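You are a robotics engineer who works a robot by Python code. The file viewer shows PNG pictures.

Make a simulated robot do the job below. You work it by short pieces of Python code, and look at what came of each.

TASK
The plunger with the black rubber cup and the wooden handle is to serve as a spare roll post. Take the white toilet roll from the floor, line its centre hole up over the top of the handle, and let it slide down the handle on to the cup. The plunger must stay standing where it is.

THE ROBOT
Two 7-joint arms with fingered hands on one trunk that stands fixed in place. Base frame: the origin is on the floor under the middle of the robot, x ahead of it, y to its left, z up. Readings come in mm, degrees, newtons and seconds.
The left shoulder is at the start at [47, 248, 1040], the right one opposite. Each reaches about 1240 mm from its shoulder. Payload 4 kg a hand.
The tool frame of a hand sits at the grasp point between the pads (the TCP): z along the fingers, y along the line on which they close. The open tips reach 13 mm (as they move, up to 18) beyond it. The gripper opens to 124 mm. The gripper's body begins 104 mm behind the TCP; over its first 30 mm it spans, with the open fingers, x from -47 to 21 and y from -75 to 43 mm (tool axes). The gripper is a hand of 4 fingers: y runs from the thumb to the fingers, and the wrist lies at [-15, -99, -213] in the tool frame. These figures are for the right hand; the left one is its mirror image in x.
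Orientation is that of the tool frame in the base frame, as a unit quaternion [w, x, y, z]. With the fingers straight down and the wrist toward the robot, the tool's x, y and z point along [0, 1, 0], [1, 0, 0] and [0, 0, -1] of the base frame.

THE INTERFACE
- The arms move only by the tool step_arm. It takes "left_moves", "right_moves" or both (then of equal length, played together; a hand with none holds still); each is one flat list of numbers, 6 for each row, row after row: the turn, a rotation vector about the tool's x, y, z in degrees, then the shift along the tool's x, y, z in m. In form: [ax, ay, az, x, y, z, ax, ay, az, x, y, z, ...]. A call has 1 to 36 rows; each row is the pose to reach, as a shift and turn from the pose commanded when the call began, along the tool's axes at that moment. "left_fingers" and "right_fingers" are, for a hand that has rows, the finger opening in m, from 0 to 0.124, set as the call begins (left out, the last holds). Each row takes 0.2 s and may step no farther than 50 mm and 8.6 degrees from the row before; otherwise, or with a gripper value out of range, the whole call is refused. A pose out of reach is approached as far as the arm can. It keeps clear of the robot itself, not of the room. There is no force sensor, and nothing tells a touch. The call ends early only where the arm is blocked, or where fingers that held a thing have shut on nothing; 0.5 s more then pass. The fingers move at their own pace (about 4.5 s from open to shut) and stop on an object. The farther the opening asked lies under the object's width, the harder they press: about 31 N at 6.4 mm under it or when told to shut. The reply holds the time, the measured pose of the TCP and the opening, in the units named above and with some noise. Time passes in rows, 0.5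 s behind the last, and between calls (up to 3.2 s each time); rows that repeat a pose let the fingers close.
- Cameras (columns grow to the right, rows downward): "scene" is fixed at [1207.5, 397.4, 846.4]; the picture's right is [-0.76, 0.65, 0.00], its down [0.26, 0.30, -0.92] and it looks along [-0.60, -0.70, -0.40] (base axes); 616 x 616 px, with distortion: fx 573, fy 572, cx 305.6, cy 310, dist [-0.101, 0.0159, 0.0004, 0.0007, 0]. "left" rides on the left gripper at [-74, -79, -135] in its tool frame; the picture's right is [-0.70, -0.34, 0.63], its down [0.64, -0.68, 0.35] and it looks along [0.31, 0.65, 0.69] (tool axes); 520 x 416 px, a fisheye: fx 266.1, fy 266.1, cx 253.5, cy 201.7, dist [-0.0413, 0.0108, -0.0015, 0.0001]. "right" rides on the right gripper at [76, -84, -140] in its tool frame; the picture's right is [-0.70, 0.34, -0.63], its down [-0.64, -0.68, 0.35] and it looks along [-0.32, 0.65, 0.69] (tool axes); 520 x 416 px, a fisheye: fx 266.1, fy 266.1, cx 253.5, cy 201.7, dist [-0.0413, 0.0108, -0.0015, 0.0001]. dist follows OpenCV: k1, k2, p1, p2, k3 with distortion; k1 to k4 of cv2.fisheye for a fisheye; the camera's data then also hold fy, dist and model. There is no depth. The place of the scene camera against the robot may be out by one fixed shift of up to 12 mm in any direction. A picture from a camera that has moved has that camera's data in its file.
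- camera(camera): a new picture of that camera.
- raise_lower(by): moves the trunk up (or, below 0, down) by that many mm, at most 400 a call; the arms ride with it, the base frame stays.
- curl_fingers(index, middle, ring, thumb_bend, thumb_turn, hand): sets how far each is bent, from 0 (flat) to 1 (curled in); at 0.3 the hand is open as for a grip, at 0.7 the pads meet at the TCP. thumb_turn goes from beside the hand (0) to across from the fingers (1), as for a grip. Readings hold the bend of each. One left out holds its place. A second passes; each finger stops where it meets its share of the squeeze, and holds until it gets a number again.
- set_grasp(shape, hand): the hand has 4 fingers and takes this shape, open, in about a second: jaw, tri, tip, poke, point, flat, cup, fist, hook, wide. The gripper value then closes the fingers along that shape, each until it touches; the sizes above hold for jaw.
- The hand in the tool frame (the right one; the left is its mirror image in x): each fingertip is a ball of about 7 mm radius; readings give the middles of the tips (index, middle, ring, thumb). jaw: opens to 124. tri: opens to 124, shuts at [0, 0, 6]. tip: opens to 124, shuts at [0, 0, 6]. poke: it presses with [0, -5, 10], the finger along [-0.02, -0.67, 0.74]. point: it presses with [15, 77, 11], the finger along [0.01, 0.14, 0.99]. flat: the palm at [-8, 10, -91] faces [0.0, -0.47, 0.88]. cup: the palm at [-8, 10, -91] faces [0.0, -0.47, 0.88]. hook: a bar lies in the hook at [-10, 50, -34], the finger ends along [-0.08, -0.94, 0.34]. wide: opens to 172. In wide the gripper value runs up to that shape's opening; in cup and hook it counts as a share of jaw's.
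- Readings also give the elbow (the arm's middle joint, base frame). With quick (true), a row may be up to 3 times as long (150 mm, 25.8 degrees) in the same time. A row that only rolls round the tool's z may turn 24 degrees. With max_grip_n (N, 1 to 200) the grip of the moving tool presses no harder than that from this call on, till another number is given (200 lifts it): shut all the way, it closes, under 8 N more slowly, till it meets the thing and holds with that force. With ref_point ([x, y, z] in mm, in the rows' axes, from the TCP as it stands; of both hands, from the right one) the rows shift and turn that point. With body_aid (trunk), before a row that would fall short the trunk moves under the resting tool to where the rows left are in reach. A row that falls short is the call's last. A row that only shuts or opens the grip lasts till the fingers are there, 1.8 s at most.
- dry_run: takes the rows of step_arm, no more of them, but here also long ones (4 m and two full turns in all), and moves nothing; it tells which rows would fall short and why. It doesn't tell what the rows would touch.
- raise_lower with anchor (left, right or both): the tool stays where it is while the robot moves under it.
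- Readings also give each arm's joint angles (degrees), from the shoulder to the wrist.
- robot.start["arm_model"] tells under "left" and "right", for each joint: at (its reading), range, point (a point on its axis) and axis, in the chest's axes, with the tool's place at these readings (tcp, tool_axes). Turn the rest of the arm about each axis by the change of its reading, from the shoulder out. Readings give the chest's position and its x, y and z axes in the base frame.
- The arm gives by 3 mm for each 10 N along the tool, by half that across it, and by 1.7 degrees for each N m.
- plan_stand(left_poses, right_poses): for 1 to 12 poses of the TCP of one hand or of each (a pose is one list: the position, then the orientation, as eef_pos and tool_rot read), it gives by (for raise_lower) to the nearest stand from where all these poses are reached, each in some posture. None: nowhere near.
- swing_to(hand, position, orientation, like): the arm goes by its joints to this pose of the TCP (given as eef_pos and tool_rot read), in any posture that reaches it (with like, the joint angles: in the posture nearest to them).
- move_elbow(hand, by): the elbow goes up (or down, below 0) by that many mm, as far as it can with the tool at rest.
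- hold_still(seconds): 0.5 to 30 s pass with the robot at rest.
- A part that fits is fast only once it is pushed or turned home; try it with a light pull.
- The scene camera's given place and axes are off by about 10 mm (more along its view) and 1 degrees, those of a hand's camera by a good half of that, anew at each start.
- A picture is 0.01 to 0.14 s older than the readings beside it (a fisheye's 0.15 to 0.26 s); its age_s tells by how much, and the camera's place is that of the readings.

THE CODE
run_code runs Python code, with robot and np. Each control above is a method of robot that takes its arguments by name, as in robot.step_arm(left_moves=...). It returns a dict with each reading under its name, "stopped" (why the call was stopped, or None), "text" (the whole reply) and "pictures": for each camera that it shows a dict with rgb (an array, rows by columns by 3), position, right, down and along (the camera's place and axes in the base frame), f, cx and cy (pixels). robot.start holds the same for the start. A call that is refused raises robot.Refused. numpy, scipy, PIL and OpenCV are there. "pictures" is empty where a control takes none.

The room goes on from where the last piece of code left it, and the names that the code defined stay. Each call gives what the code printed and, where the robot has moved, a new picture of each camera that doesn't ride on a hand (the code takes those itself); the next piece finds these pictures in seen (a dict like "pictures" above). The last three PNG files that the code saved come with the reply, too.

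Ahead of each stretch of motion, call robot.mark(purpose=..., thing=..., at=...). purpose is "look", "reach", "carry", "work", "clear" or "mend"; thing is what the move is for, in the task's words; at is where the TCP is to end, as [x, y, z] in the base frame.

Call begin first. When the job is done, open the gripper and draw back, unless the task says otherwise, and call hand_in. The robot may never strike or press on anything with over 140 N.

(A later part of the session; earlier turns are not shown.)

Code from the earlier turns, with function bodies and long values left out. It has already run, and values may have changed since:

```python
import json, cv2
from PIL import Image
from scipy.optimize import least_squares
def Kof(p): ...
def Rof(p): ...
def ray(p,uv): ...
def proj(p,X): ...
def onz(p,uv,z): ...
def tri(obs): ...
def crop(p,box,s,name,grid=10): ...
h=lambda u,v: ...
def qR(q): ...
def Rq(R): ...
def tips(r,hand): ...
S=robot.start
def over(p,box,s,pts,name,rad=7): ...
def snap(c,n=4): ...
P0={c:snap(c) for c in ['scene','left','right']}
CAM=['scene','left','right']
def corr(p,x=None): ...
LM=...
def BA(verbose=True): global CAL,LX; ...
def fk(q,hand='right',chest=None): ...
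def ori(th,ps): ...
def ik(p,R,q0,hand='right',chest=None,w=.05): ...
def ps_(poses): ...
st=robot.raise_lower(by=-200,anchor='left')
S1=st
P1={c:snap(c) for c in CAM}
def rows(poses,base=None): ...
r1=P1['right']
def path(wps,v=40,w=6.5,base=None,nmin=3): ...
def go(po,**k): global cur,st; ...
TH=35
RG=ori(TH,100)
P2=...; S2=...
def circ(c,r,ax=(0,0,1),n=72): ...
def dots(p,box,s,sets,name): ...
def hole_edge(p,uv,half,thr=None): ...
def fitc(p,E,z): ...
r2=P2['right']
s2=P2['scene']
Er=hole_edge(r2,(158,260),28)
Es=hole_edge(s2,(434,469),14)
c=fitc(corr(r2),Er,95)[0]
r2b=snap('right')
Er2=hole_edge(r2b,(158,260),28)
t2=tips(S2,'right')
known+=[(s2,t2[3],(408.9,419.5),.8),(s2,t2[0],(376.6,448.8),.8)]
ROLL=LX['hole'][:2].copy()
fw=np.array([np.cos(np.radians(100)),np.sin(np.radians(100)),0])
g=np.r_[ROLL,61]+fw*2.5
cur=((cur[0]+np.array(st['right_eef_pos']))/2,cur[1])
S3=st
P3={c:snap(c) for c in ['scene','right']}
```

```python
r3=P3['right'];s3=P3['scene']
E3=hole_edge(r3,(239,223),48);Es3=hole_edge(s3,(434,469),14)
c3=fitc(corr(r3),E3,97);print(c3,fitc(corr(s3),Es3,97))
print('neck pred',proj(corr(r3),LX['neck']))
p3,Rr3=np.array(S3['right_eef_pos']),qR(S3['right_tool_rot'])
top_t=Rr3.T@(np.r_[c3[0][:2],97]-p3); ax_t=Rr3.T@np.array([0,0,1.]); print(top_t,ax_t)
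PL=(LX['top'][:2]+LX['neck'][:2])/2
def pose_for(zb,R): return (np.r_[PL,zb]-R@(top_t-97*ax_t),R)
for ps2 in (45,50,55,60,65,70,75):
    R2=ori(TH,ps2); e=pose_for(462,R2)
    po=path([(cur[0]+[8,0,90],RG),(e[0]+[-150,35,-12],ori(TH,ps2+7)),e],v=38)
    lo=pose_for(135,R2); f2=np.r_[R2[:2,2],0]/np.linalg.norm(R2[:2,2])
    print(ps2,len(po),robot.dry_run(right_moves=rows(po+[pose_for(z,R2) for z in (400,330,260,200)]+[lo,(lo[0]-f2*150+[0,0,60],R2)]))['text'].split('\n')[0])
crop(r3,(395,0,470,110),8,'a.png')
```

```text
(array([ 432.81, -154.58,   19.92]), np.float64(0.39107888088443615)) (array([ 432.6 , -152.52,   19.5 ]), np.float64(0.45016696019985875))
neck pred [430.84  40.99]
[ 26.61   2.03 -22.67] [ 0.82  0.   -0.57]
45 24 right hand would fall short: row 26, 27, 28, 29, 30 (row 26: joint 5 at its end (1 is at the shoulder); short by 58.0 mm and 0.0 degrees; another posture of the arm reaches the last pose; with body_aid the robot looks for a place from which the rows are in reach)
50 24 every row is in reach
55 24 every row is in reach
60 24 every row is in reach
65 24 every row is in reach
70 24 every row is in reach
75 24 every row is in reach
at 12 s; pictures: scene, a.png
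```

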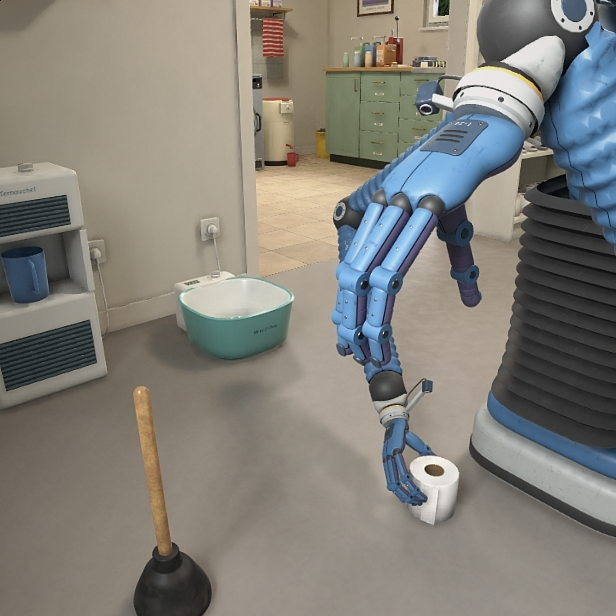

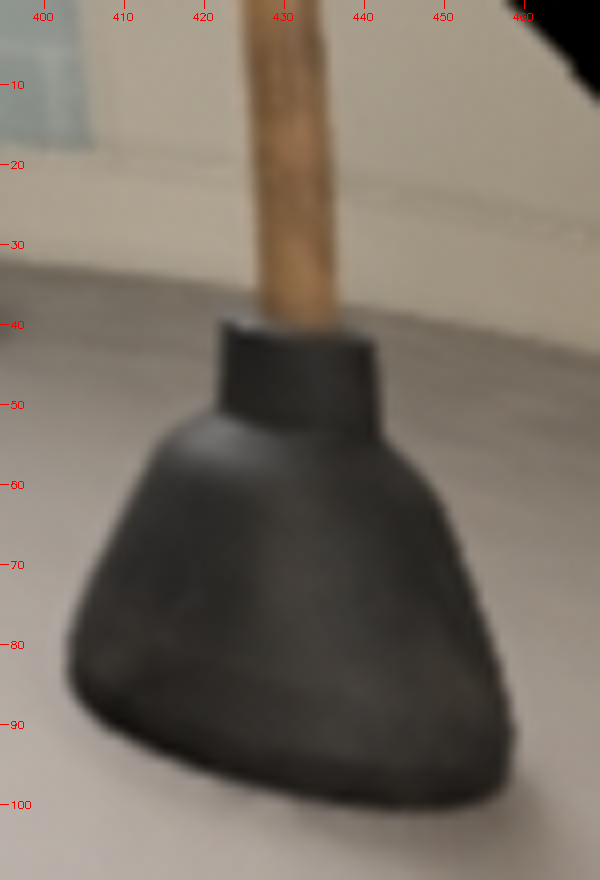

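```python
LM['neck'].append((r3,(431.9,40.3)))
R2=ori(TH,63); e=pose_for(462,R2)
po=path([(cur[0]+[8,0,90],RG),(e[0]+[-150,35,-12],ori(TH,70)),e],v=38)
robot.mark(purpose='carry',thing='white toilet roll',at=[float(v) for v in e[0]])
go(po); S4=st
P4={c:snap(c) for c in CAM}
Image.fromarray(P4['right']['rgb']).resize((1040,832),Image.LANCZOS).save('a.png')
p4,Rr4=np.array(st['right_eef_pos']),qR(st['right_tool_rot'])
T=p4+Rr4@top_t;A=Rr4@ax_t
dots(corr(P4['scene']),(60,240,220,420),6,[circ(T,20,A),circ(T,50,A),circ(T-97*A,50,A),[LX['top']]],'b.png')
Image.fromarray(P4['left']['rgb']).resize((1040,832),Image.LANCZOS).save('c.png')
```

```text
stopped stopped in row 6 (right hand): the held thing left the tool; the commanded pose is now the measured one err [-507.67  130.89 -318.  ] [-0.22  0.28 36.07]
clock: 13.0
left_eef_pos: [897.2, 141.9, 664.9]
right_eef_pos: [452.8, -154.1, 206.2]
right_tool_rot: [-0.351, 0.577, 0.675, 0.297]
right_grip_width: 74.9
right_shape: jaw
right_bend: [0.51, 0.47, 0.46, 0.43, 0.99]
right_fingertips: [[8.6, 36.3, 5.5], [-8.9, 42.4, 4.4], [-24.2, 45.0, -0.2], [0.4, -46.6, 4.8]]
right_joint angles: [24.6, 61.1, -47.2, 120.8, -127.6, 6.7, -132.9]
right_elbow: [108.7, -691.2, 524.4]
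right joints allow a turn about the tool's z of: [350.0, -100.0]
trunk travel left (down, up): [-4.0, 474.0]
chest position: [80.6, -1.7, 817.6]
chest axes: [[0.8598, 0.0012, -0.5106], [-0.0002, 1.0, 0.002], [0.5106, -0.0016, 0.8598]]
stopped in row 6 (right hand): the held thing left the tool; the commanded pose is now the measured one
at 15 s; pictures: scene, a.png, b.png, c.png
```

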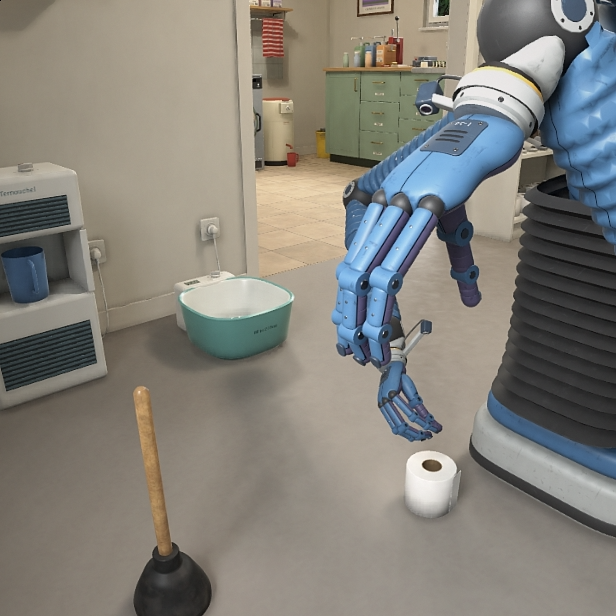

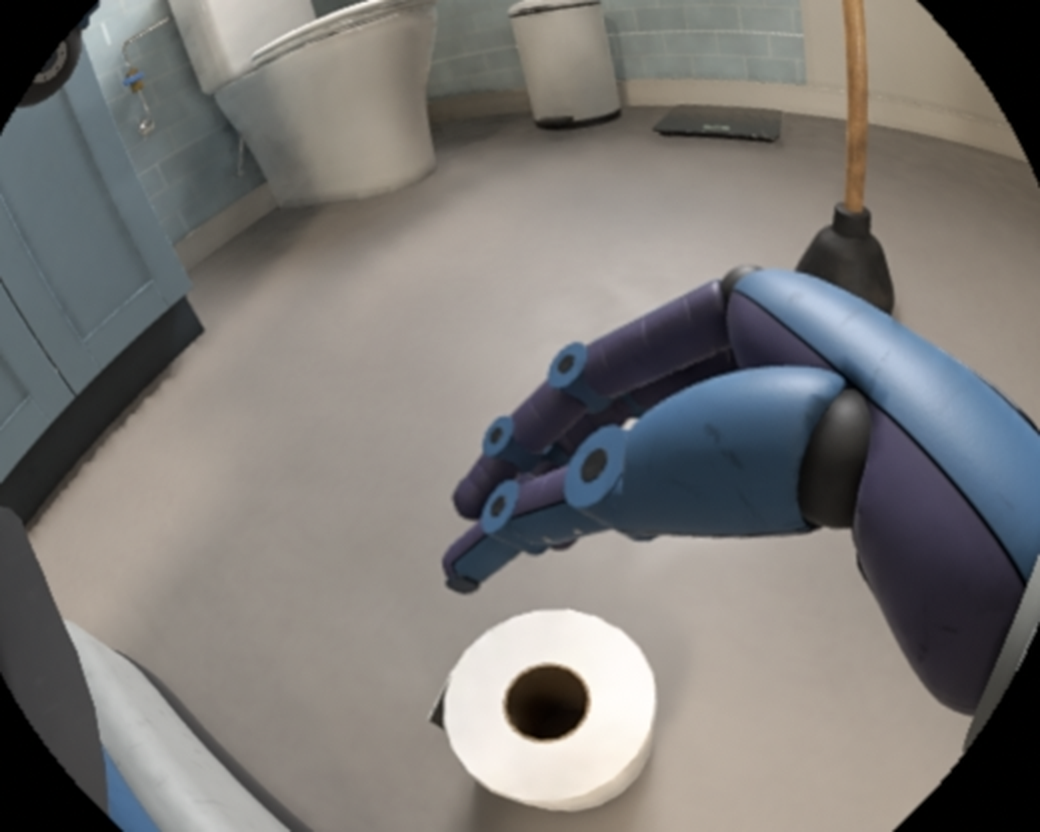

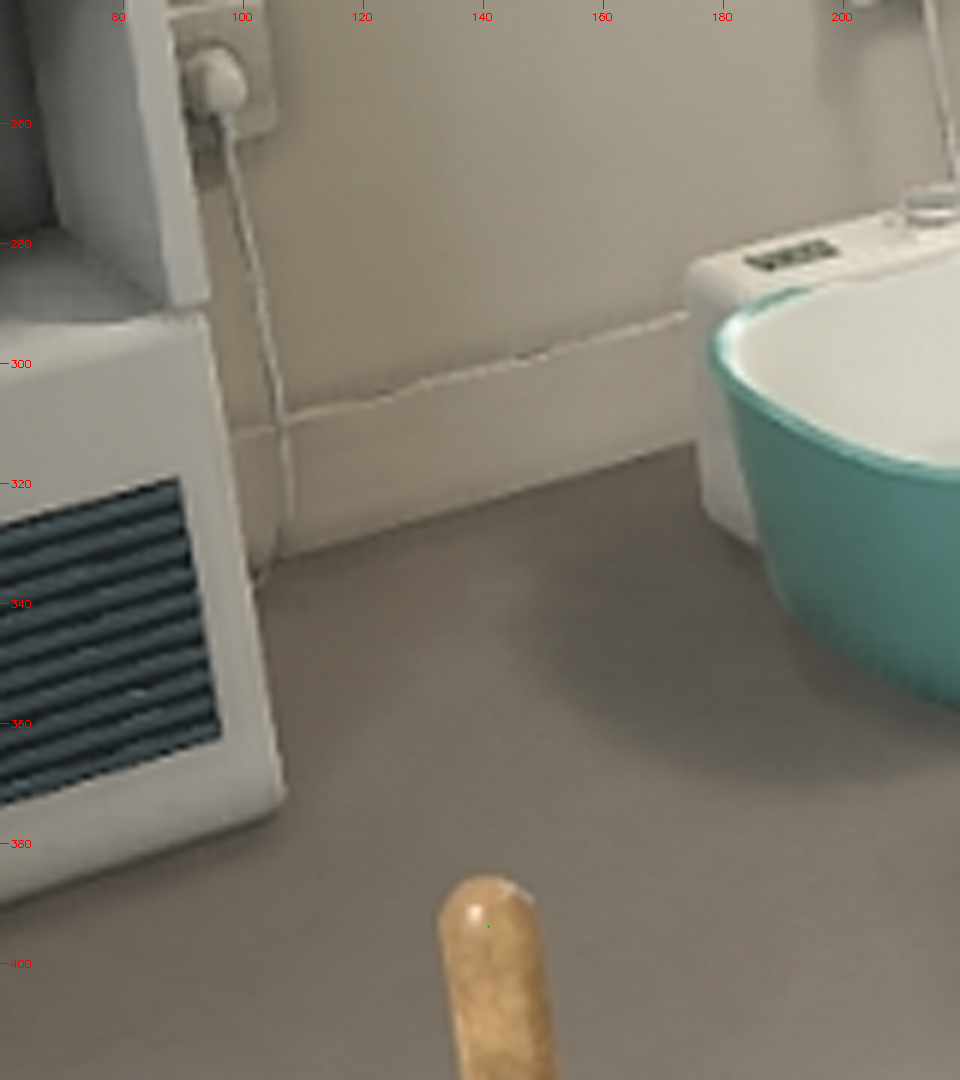

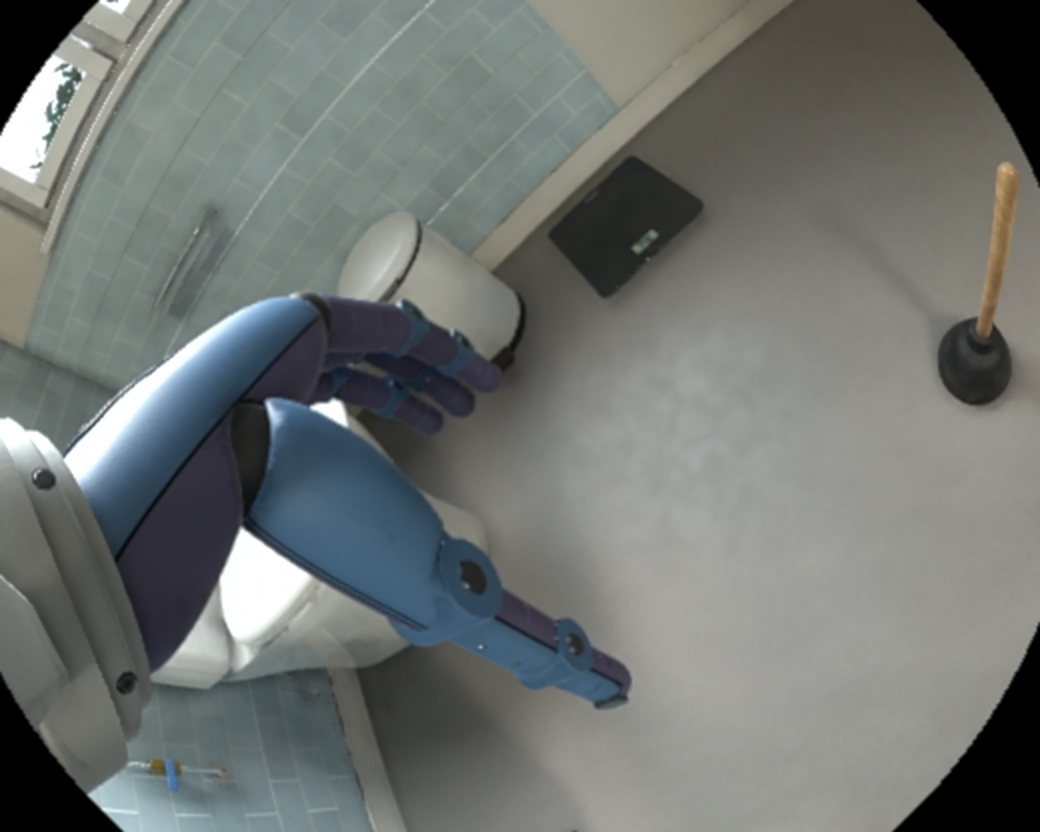

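```python
cur=(np.array(st['right_eef_pos']),qR(st['right_tool_rot']))
r4=snap('right');s4=snap('scene')
camT=qR(S3['right_tool_rot']).T@(r3['position']-S3['right_eef_pos']); camR=qR(S3['right_tool_rot']).T@Rof(r3)
def tool_from_cam(p):
    R=Rof(p)@camR.T; return p['position']-R@camT,R
print('tool now',tool_from_cam(r4)[0],tool_from_cam(P4['right'])[0],cur[0])
E4=hole_edge(r4,(273,351),32);Es4=hole_edge(s4,(431,465),14)
print(fitc(corr(r4),E4,97),fitc(corr(s4),Es4,97))
def topview(p,c,z,half=70,s=4):
    xs=np.arange(-half,half,1/s); X,Y=np.meshgrid(xs,-xs)
    uv=proj(p,np.c_[X.ravel()+c[0],Y.ravel()+c[1],np.full(X.size,z)]).astype(np.float32)
    im=cv2.remap(p['rgb'],uv[:,0].reshape(X.shape),uv[:,1].reshape(X.shape),cv2.INTER_CUBIC)
    for r in (20,50): cv2.circle(im,(half*s,half*s),r*s,(0,200,0),1)
    return im
ims=[[topview(corr(p),fitc(corr(p),E,97)[0],97,s=3) for p,E in row] for row in ([(r2,Er),(r3,E3),(r4,E4)],[(s2,Es),(s3,Es3),(s4,Es4)])]
Image.fromarray(np.vstack([np.hstack(r) for r in ims])).save('a.png')
Image.fromarray(np.hstack([crop(p,(395,440,470,535),6,None) for p in (s2,s3,s4)])).save('b.png')
crop(r3,(145,150,365,370),5,'c.png',grid=20)
```

```text
tool now [ 453.65 -152.73  206.36] [ 453.65 -152.73  206.36] [ 452.8 -154.1  206.2]
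(array([ 424.21, -166.95,   20.21]), np.float64(0.10643771037980258)) (array([ 424.3 , -165.44,   20.16]), np.float64(0.1961075670193587))
at 15 s; pictures: a.png, b.png, c.png
```

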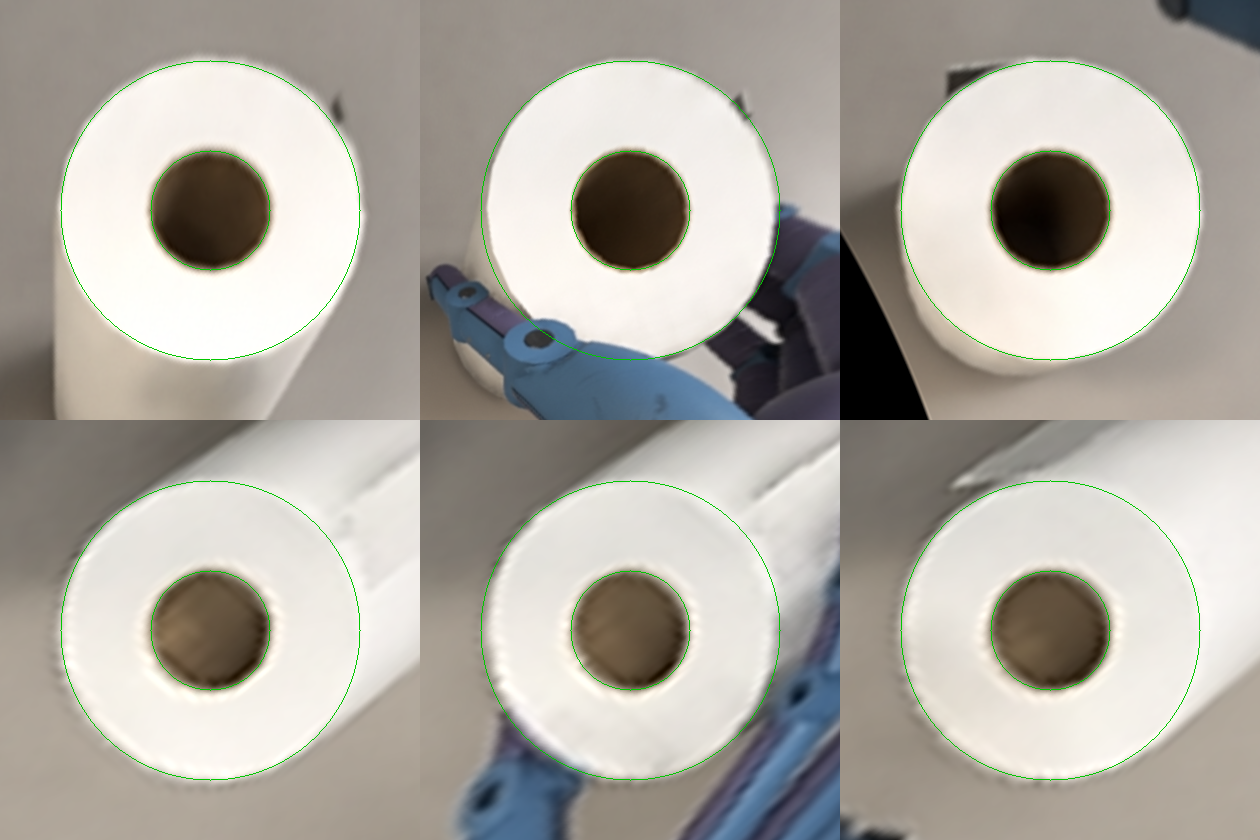

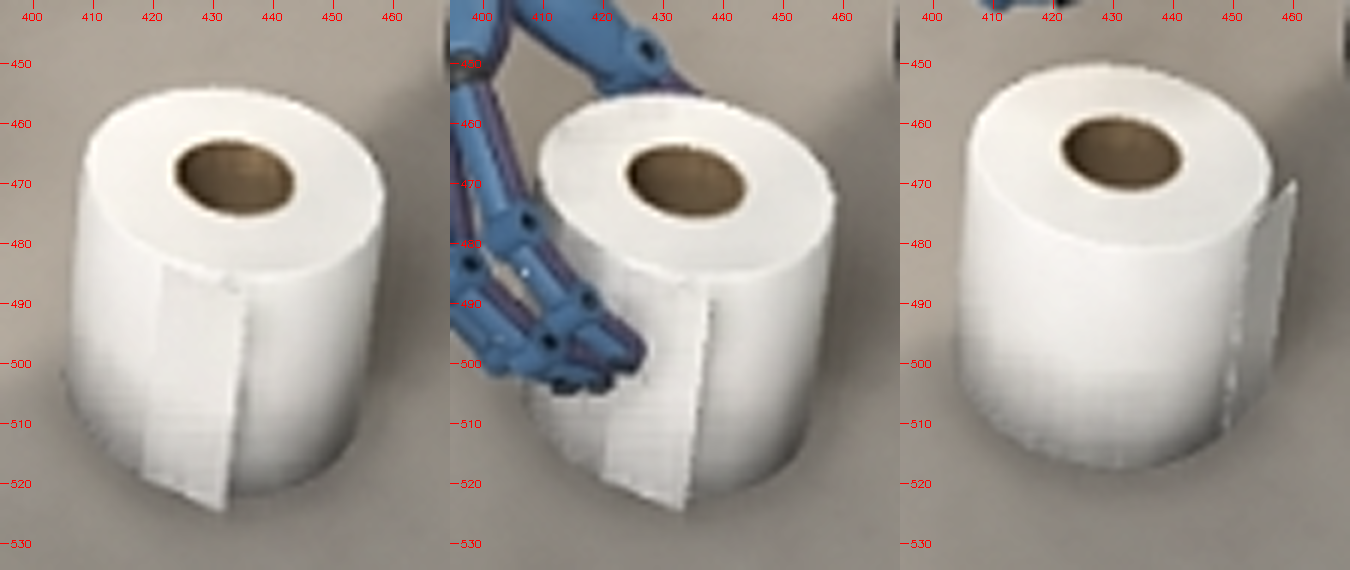

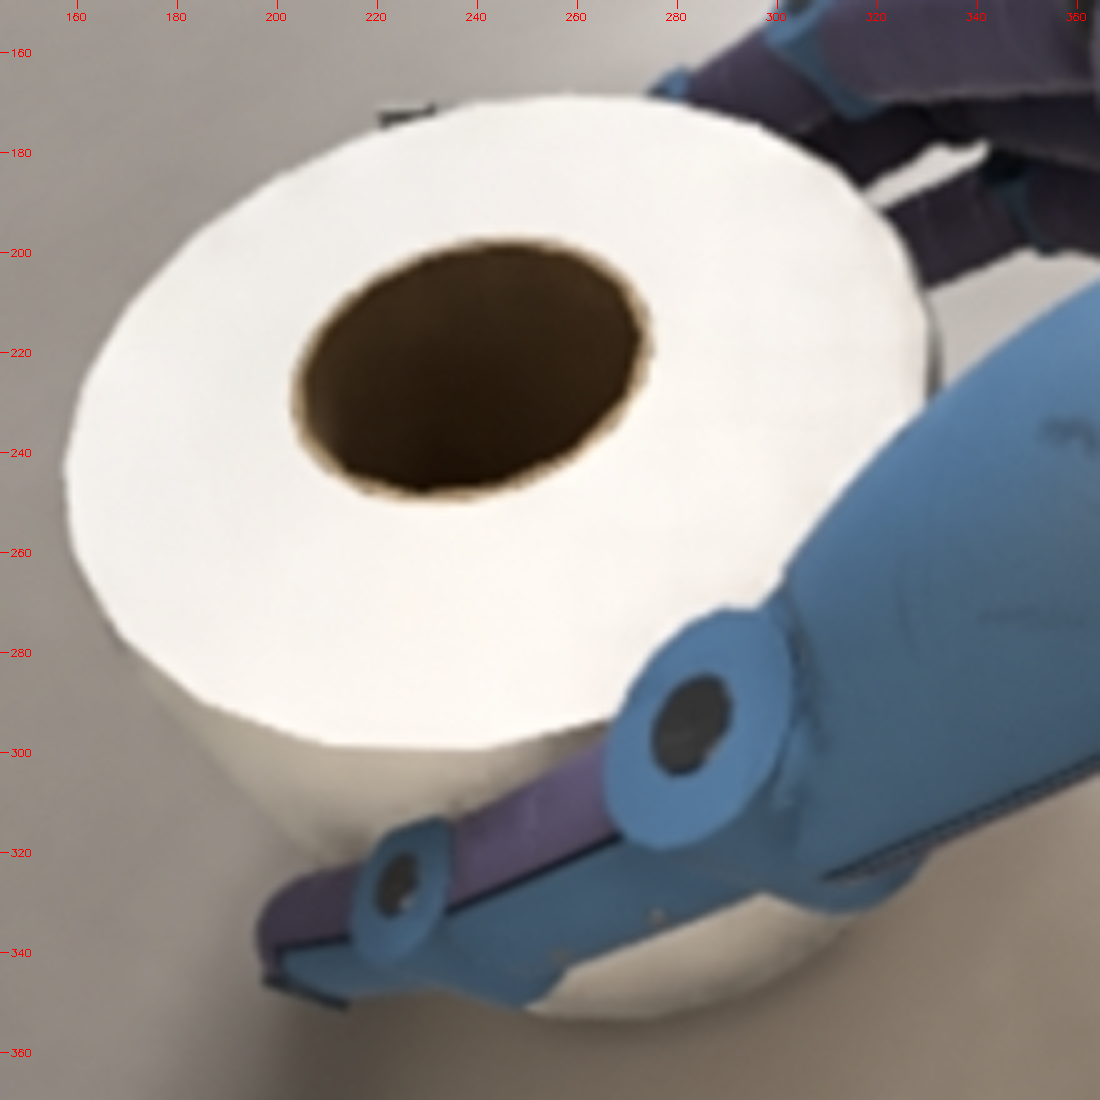

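```python
def tt(Sx,sp,rp,us,ur):
    X,e=tri([(corr(sp),us),(corr(rp),ur)]); return qR(Sx['right_tool_rot']).T@(X-Sx['right_eef_pos']),e
print('open')
for n,us,ur in [('thIP',(401,410),(221.5,340)),('thMCP',(386.5,399.5),(283,303.3)),('DIP',(371.3,438.3),(279,164.3)),('PIP',(363.2,424.8),(307.5,148))]: print(n,tt(S2,s2,r2,us,ur))
for n,us,ur in [('thIP',(277.6,228.5),(221.5,340)),('thMCP',(272.2,211.3),(283,303.3)),('DIP',(224.7,244.5),(279,164.3)),('PIP',(226.9,228),(307.5,148))]: print(n,tt(S1,P1['scene'],r1,us,ur))
print('grip')
for n,us,ur in [('thMCP',(427.5,447.5),(283,295)),('DIP',(417.7,489.5),(279,167)),('PIP',(407.7,476.3),(305.5,149.5))]: print(n,tt(S3,s3,r3,us,ur))
ROLL=np.array([424.2,-166.4])
for th in (8,15,22,28):
  for ps in (90,100,110):
    R=ori(th,ps);fw=np.array([np.cos(np.radians(ps)),np.sin(np.radians(ps)),0]);g=np.r_[ROLL,56]+fw*25
    o=[]
    for ps2 in (45,60,75):
        R2=ori(th,ps2)
        po=[(g+[0,0,100],R),(g,R),(g+[20,0,100],R),(np.r_[PL-[150,-30],510],ori(th,ps2+7)),(np.r_[PL,520],R2),(np.r_[PL,400],R2),(np.r_[PL,300],R2),(np.r_[PL,200],R2),(np.r_[PL,200]-R2[:,2]*180,R2)]
        t=robot.dry_run(right_moves=rows(po))['text']
        o.append((ps2,'ok' if t.startswith('every') else t[28:85]))
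    print(th,ps,o)
crop(P1['scene'],(195,130,330,270),8,'a.png')
Image.fromarray(snap('right')['rgb']).resize((1040,832),Image.LANCZOS).save('b.png')
```

```text
open
thIP (array([  9.11, -59.79, -25.33]), [array([-0.2,  0. ]), array([-0.9,  0.2])])
thMCP (array([ 12.43, -43.64, -62.03]), [array([-0.1, -0. ]), array([-0.5,  0.2])])
DIP (array([ 16.74,  70.25, -18.16]), [array([-0.2, -0. ]), array([-0.5,  0.2])])
PIP (array([ 17.9 ,  64.22, -49.26]), [array([-0.2, -0.1]), array([-0.6,  0.3])])
thIP (array([  9.4 , -60.42, -23.44]), [array([-0.4, -0.2]), array([-1.7,  0.4])])
thMCP (array([ 14.07, -45.09, -61.9 ]), [array([-0.2, -0.2]), array([-1.6,  0.4])])
DIP (array([ 17.23,  69.46, -16.94]), [array([-0.1, -0.2]), array([-0.5,  0.1])])
PIP (array([ 18.38,  63.29, -48.01]), [array([-0.1, -0.2]), array([-0.7,  0.2])])
grip
thMCP (array([ 13.57, -41.37, -61.42]), [array([-0.5, -0. ]), array([-2.6,  0.6])])
DIP (array([ 17.18,  64.98, -17.62]), [array([-1.4, -0.3]), array([-3.8,  1. ])])
PIP (array([ 18.24,  61.91, -47.84]), [array([-0.6, -0.2]), array([-1.7,  0.5])])
8 90 [(45, 'ok'), (60, 'ok'), (75, 'ok')]
8 100 [(45, 'ok'), (60, 'ok'), (75, 'ok')]
8 110 [(45, 'ok'), (60, 'ok'), (75, 'ok')]
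15 90 [(45, 'ok'), (60, 'ok'), (75, 'ok')]
15 100 [(45, 'ok'), (60, 'ok'), (75, 'ok')]
15 110 [(45, 'ok'), (60, 'ok'), (75, 'ok')]
22 90 [(45, 'ok'), (60, 'ok'), (75, ' row 8, 9 (row 8: joint 7 at its end (1 is at the shoulde')]
22 100 [(45, 'ok'), (60, 'ok'), (75, 'ok')]
22 110 [(45, 'ok'), (60, 'ok'), (75, 'ok')]
28 90 [(45, 'ok'), (60, 'ok'), (75, ' row 8, 9 (row 8: joint 7 at its end (1 is at the shoulde')]
28 100 [(45, 'ok'), (60, 'ok'), (75, ' row 8, 9 (row 8: joint 7 at its end (1 is at the shoulde')]
28 110 [(45, 'ok'), (60, 'ok'), (75, 'ok')]
at 15 s; pictures: scene, a.png, b.png
```

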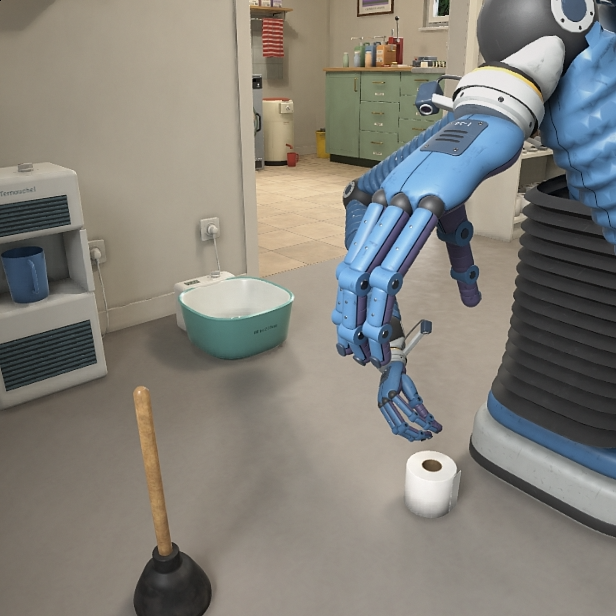

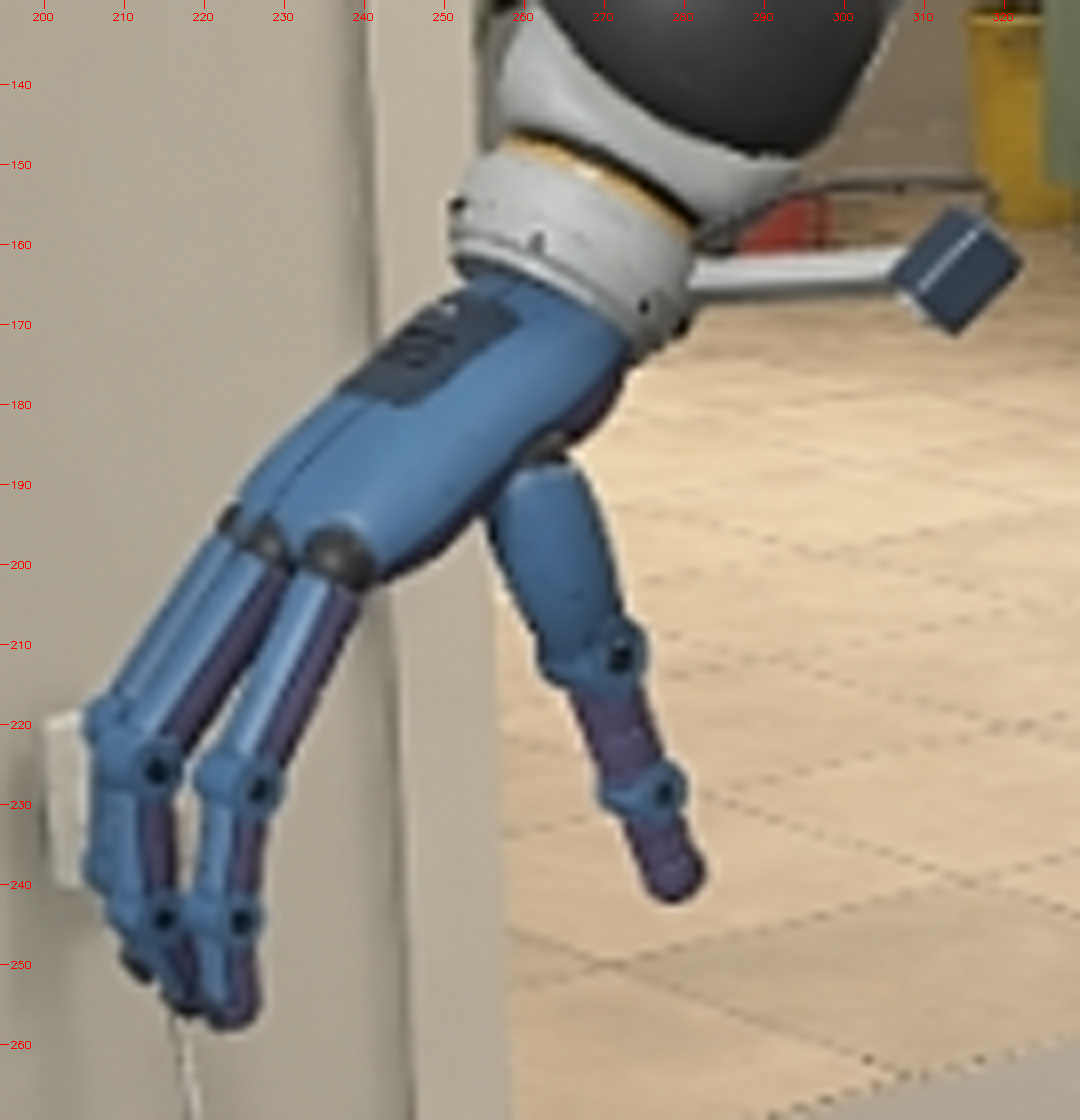

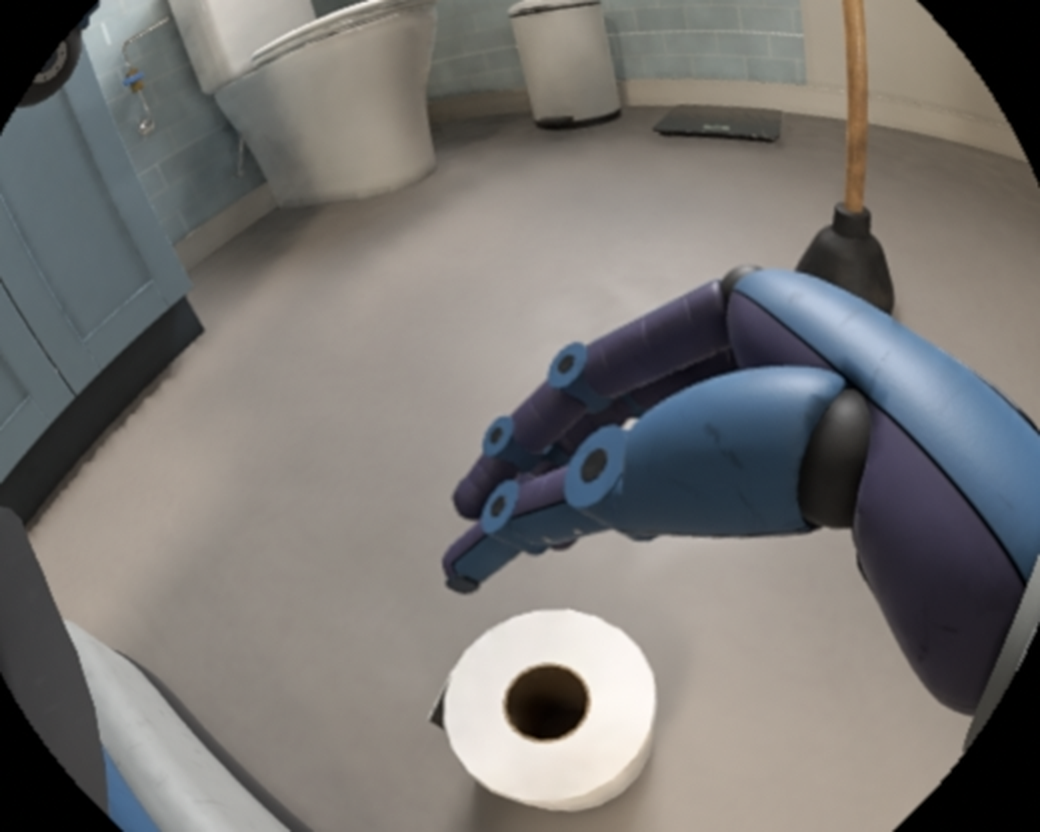

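```python
TH=10;RG=ori(TH,100);fw=np.array([np.cos(np.radians(100)),np.sin(np.radians(100)),0]);yv=RG[:,1]
at=lambda y,f,z:np.r_[ROLL,z]-y*yv-f*fw
g=at(5,-19,55)
po=path([(at(-8,72,150),ori(22,100)),(at(-6,86,62),RG)],v=14,w=2.5)
po2=path([(at(-1,12,56),RG),(g,RG)],v=22,base=po[-1])
t=robot.dry_run(right_moves=rows(po+po2))['text'];print(len(po),len(po2),t)
if t.startswith('every'):
    robot.mark(purpose='mend',thing='white toilet roll',at=[float(v) for v in g])
    go(po,right_fingers=0.124)
    if st['stopped'] is None and st['right_grip_width']>110 and np.linalg.norm(np.array(st['right_eef_pos'])-cur[0])<4:
        S5=st;P5={c:snap(c) for c in ['scene','right']}
        go(po2)
    S6=st;P6={c:snap(c) for c in ['scene','right']}
    Image.fromarray(P6['right']['rgb']).resize((1040,832),Image.LANCZOS).save('a.png')
    crop(P6['scene'],(350,390,490,540),7,'b.png')
    c=fitc(corr(P6['scene']),hole_edge(P6['scene'],(431,465),14),97);print(c,qR(st['right_tool_rot']).T@(np.r_[c[0][:2],55]-st['right_eef_pos']))
```

```text
17 8 every row is in reach
right fingertips at the last pose, as now bent (base frame): [[418.0, -142.0, 63.0], [424.0, -144.0, 46.0], [425.0, -151.0, 31.0], [402.0, -144.0, 54.0]]
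stopped None err [-0.04  0.55 -0.6 ] [-0.07 -0.12 -0.14]
clock: 19.1
left_eef_pos: [897.3, 141.7, 664.9]
right_eef_pos: [445.0, -249.5, 61.4]
right_tool_rot: [-0.491, 0.493, 0.587, 0.414]
right_grip_width: 115.2
right_shape: jaw
right_bend: [0.3, 0.3, 0.3, 0.1, 0.98]
right_fingertips: [[8.2, 68.6, 5.5], [-8.8, 68.9, 4.5], [-24.7, 70.2, 1.1], [0.6, -69.1, 0.9]]
right_joint angles: [56.0, 56.5, -96.8, 83.9, -144.9, -50.1, -94.1]
right_elbow: [242.2, -658.8, 510.4]
right joints allow a turn about the tool's z of: [80.0, -100.0]
trunk travel left (down, up): [-4.0, 474.0]
chest position: [81.3, -2.0, 817.1]
chest axes: [[0.8591, 0.0011, -0.5119], [0.0, 1.0, 0.0023], [0.5119, -0.002, 0.8591]]
stopped None err [-1.88  1.46  0.1 ] [-0.08  0.   -0.04]
clock: 25.6
left_eef_pos: [897.3, 141.7, 664.8]
right_eef_pos: [414.1, -147.1, 55.1]
right_tool_rot: [-0.492, 0.493, 0.587, 0.413]
right_grip_width: 115.2
right_shape: jaw
right_bend: [0.3, 0.3, 0.3, 0.1, 0.98]
right_fingertips: [[8.2, 68.6, 5.5], [-8.8, 68.9, 4.5], [-24.7, 70.2, 1.1], [0.6, -69.1, 0.9]]
right_joint angles: [51.3, 51.6, -93.2, 88.6, -141.4, -42.4, -102.5]
right_elbow: [234.4, -630.6, 470.5]
right joints allow a turn about the tool's z of: [80.0, -90.0]
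trunk travel left (down, up): [-4.0, 474.0]
chest position: [81.2, -1.6, 817.2]
chest axes: [[0.8591, 0.001, -0.5118], [0.0, 1.0, 0.0019], [0.5118, -0.0016, 0.8591]]
(array([ 424.45, -165.34,   19.98]), np.float64(0.2622386955903685)) [ -3.55   7.04 -19.43]
at 30 s; pictures: scene, a.png, b.png
```

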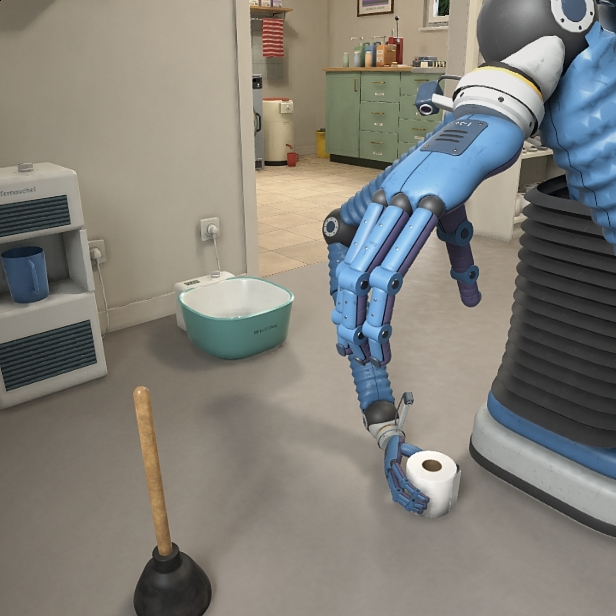

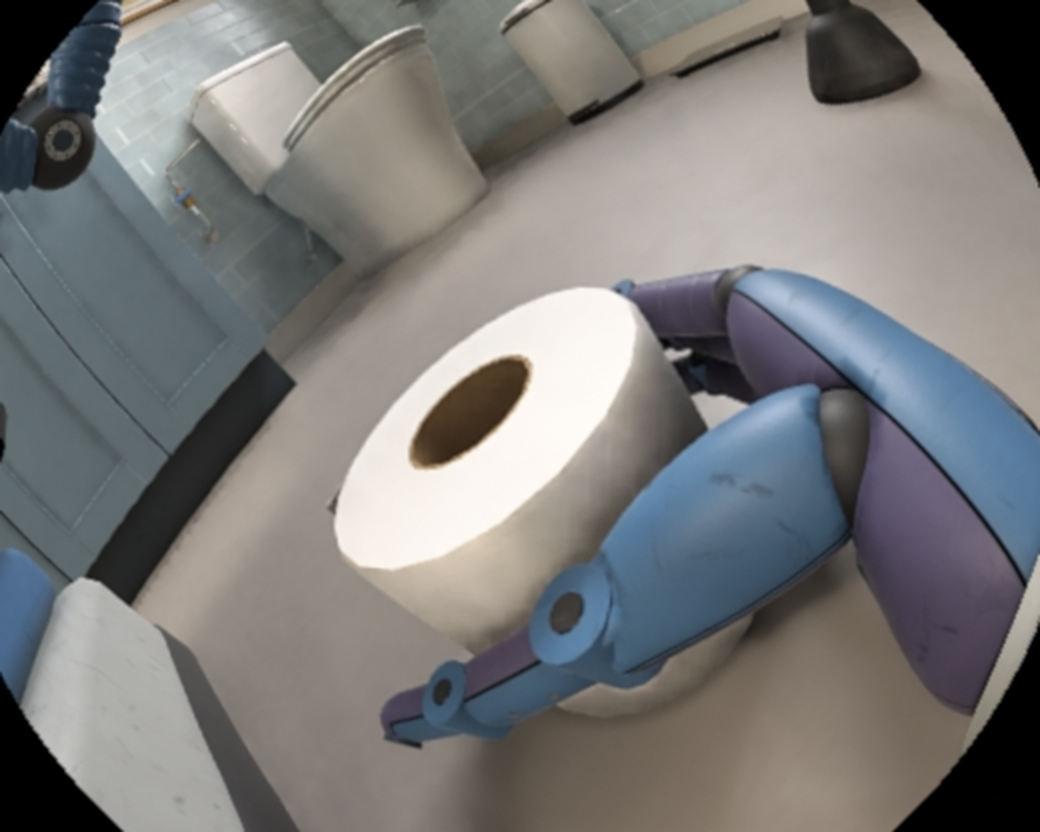

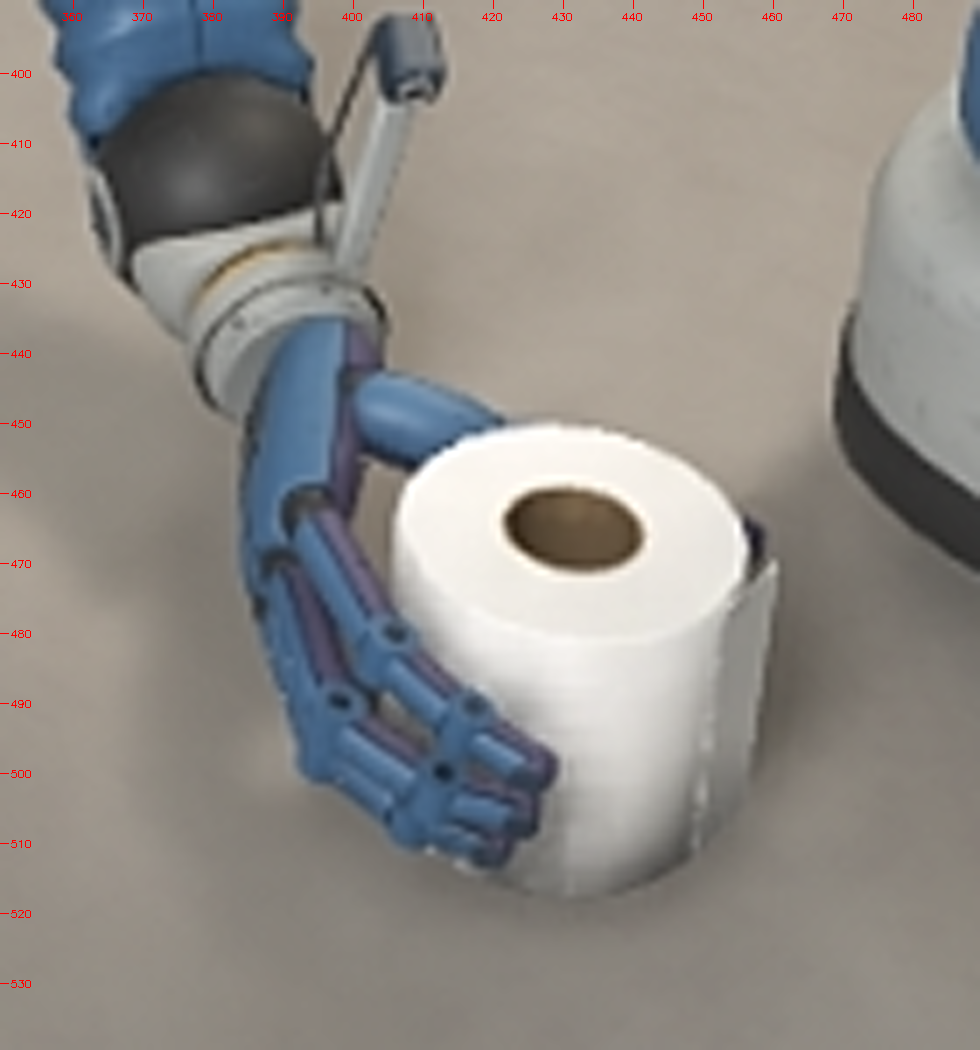

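```python
go([cur,cur],right_fingers=0.0,max_grip_n=22)
S7=st;P7={c:snap(c,1) for c in ['scene','right']}
Image.fromarray(P7['right']['rgb']).resize((1040,832),Image.LANCZOS).save('a.png')
crop(P7['scene'],(350,390,490,540),7,'b.png')
c=fitc(corr(P7['scene']),hole_edge(P7['scene'],(431,465),14),97);print(c,qR(st['right_tool_rot']).T@(np.r_[c[0][:2],55]-st['right_eef_pos']))
```

```text
stopped None err [-2.08  1.06  0.5 ] [-0.06 -0.23 -0.02]
clock: 34.2
left_eef_pos: [897.3, 141.7, 664.7]
right_eef_pos: [413.9, -147.5, 55.5]
right_tool_rot: [-0.491, 0.492, 0.588, 0.414]
right_grip_width: 87.6
right_shape: jaw
right_bend: [0.42, 0.42, 0.41, 0.42, 0.99]
right_fingertips: [[7.9, 49.5, 4.7], [-9.5, 49.9, 6.1], [-26.5, 52.8, -0.6], [0.8, -54.7, 4.1]]
right_joint angles: [51.3, 51.7, -93.1, 88.6, -141.4, -42.4, -102.6]
right_elbow: [234.4, -630.6, 470.5]
right joints allow a turn about the tool's z of: [80.0, -90.0]
trunk travel left (down, up): [-4.0, 474.0]
chest position: [81.1, -1.6, 817.2]
chest axes: [[0.8592, 0.0009, -0.5117], [0.0, 1.0, 0.0018], [0.5117, -0.0016, 0.8592]]
(array([ 426.9 , -162.78,   18.6 ]), np.float64(0.9274986634596186)) [ -3.56  10.15 -16.94]
at 34 s; pictures: scene, a.png, b.png
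```

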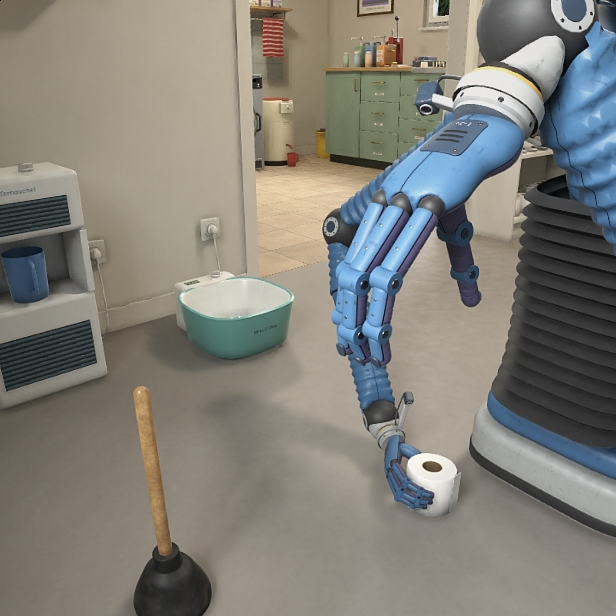

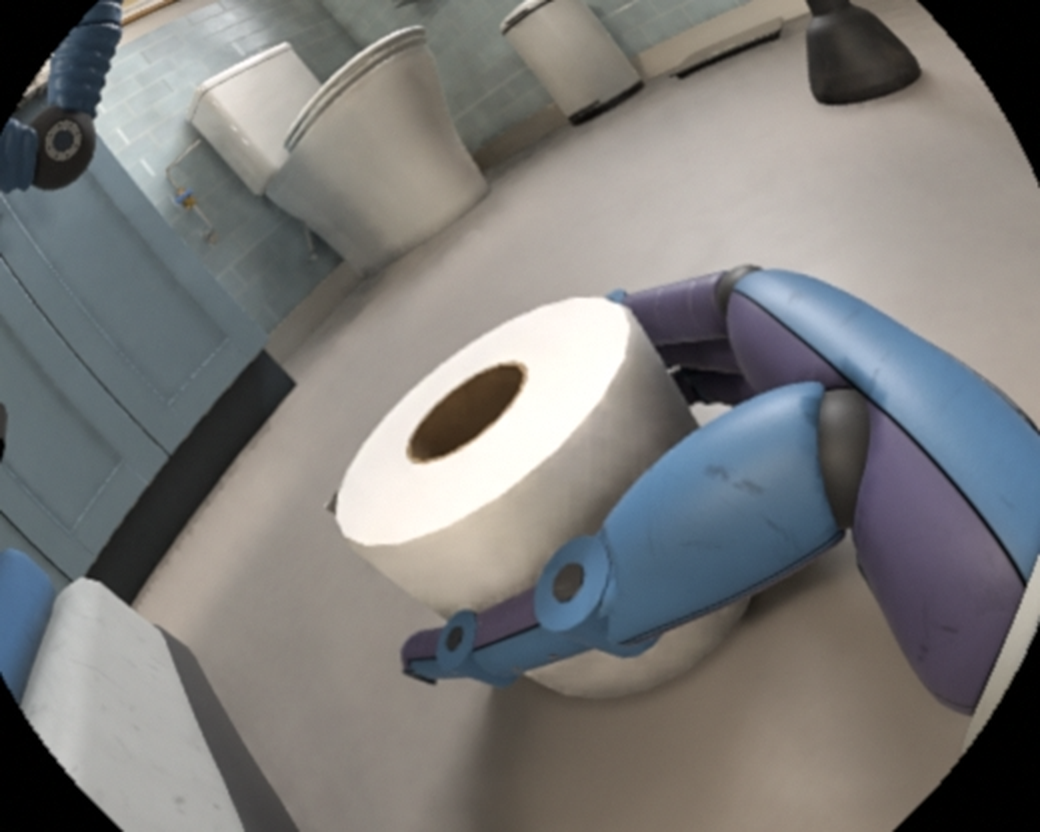

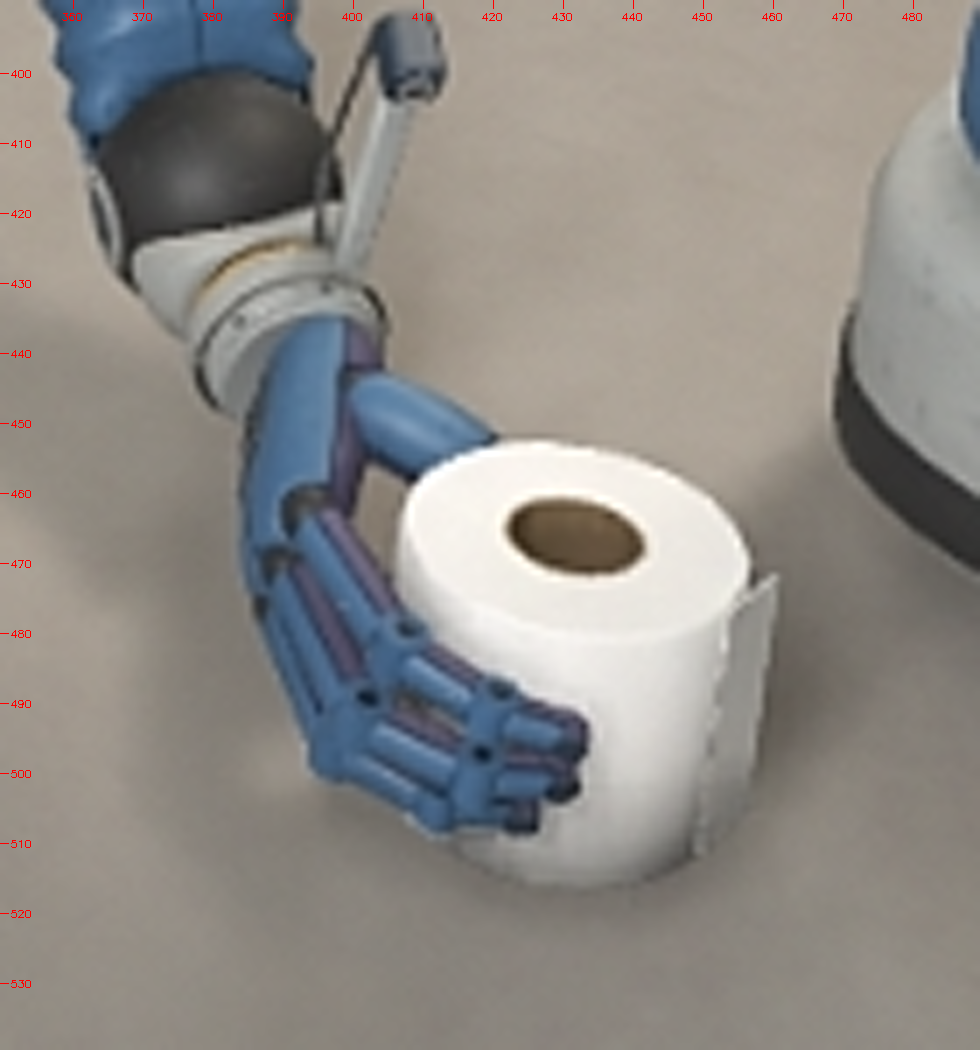

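```python
robot.mark(purpose='carry',thing='white toilet roll',at=[963,-268,517])
go(path([(cur[0]+[2,0,35],RG)],v=12))
S8=st;P8={c:snap(c,1) for c in ['scene','right']}
Image.fromarray(np.hstack([crop(P7['right'],(150,125,400,375),3,None,grid=20),crop(P8['right'],(150,125,400,375),3,None,grid=20)])).save('a.png')
crop(P8['scene'],(350,380,490,530),7,'b.png')
print(hole_edge(P7['right'],(233,206),45).mean(0),hole_edge(P8['right'],(233,206),45).mean(0))
```

```text
stopped None err [-0.68 -1.24  0.2 ] [-0.08  0.   -0.04]
clock: 35.7
left_eef_pos: [897.3, 141.7, 664.8]
right_eef_pos: [417.3, -149.8, 90.2]
right_tool_rot: [-0.492, 0.493, 0.587, 0.413]
right_grip_width: 88.9
right_shape: jaw
right_bend: [0.41, 0.41, 0.4, 0.42, 0.99]
right_fingertips: [[8.4, 52.3, 5.8], [-9.3, 52.4, 4.6], [-26.3, 55.4, -0.2], [0.1, -46.8, 7.0]]
right_joint angles: [52.4, 54.6, -93.3, 93.9, -139.9, -40.0, -103.8]
right_elbow: [232.6, -648.3, 493.0]
right joints allow a turn about the tool's z of: [80.0, -90.0]
trunk travel left (down, up): [-4.0, 474.0]
chest position: [81.0, -1.7, 817.8]
chest axes: [[0.8598, 0.001, -0.5107], [0.0, 1.0, 0.0019], [0.5107, -0.0017, 0.8598]]
[232.92 205.69] [235.66 195.41]
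at 36 s; pictures: scene, a.png, b.png
```

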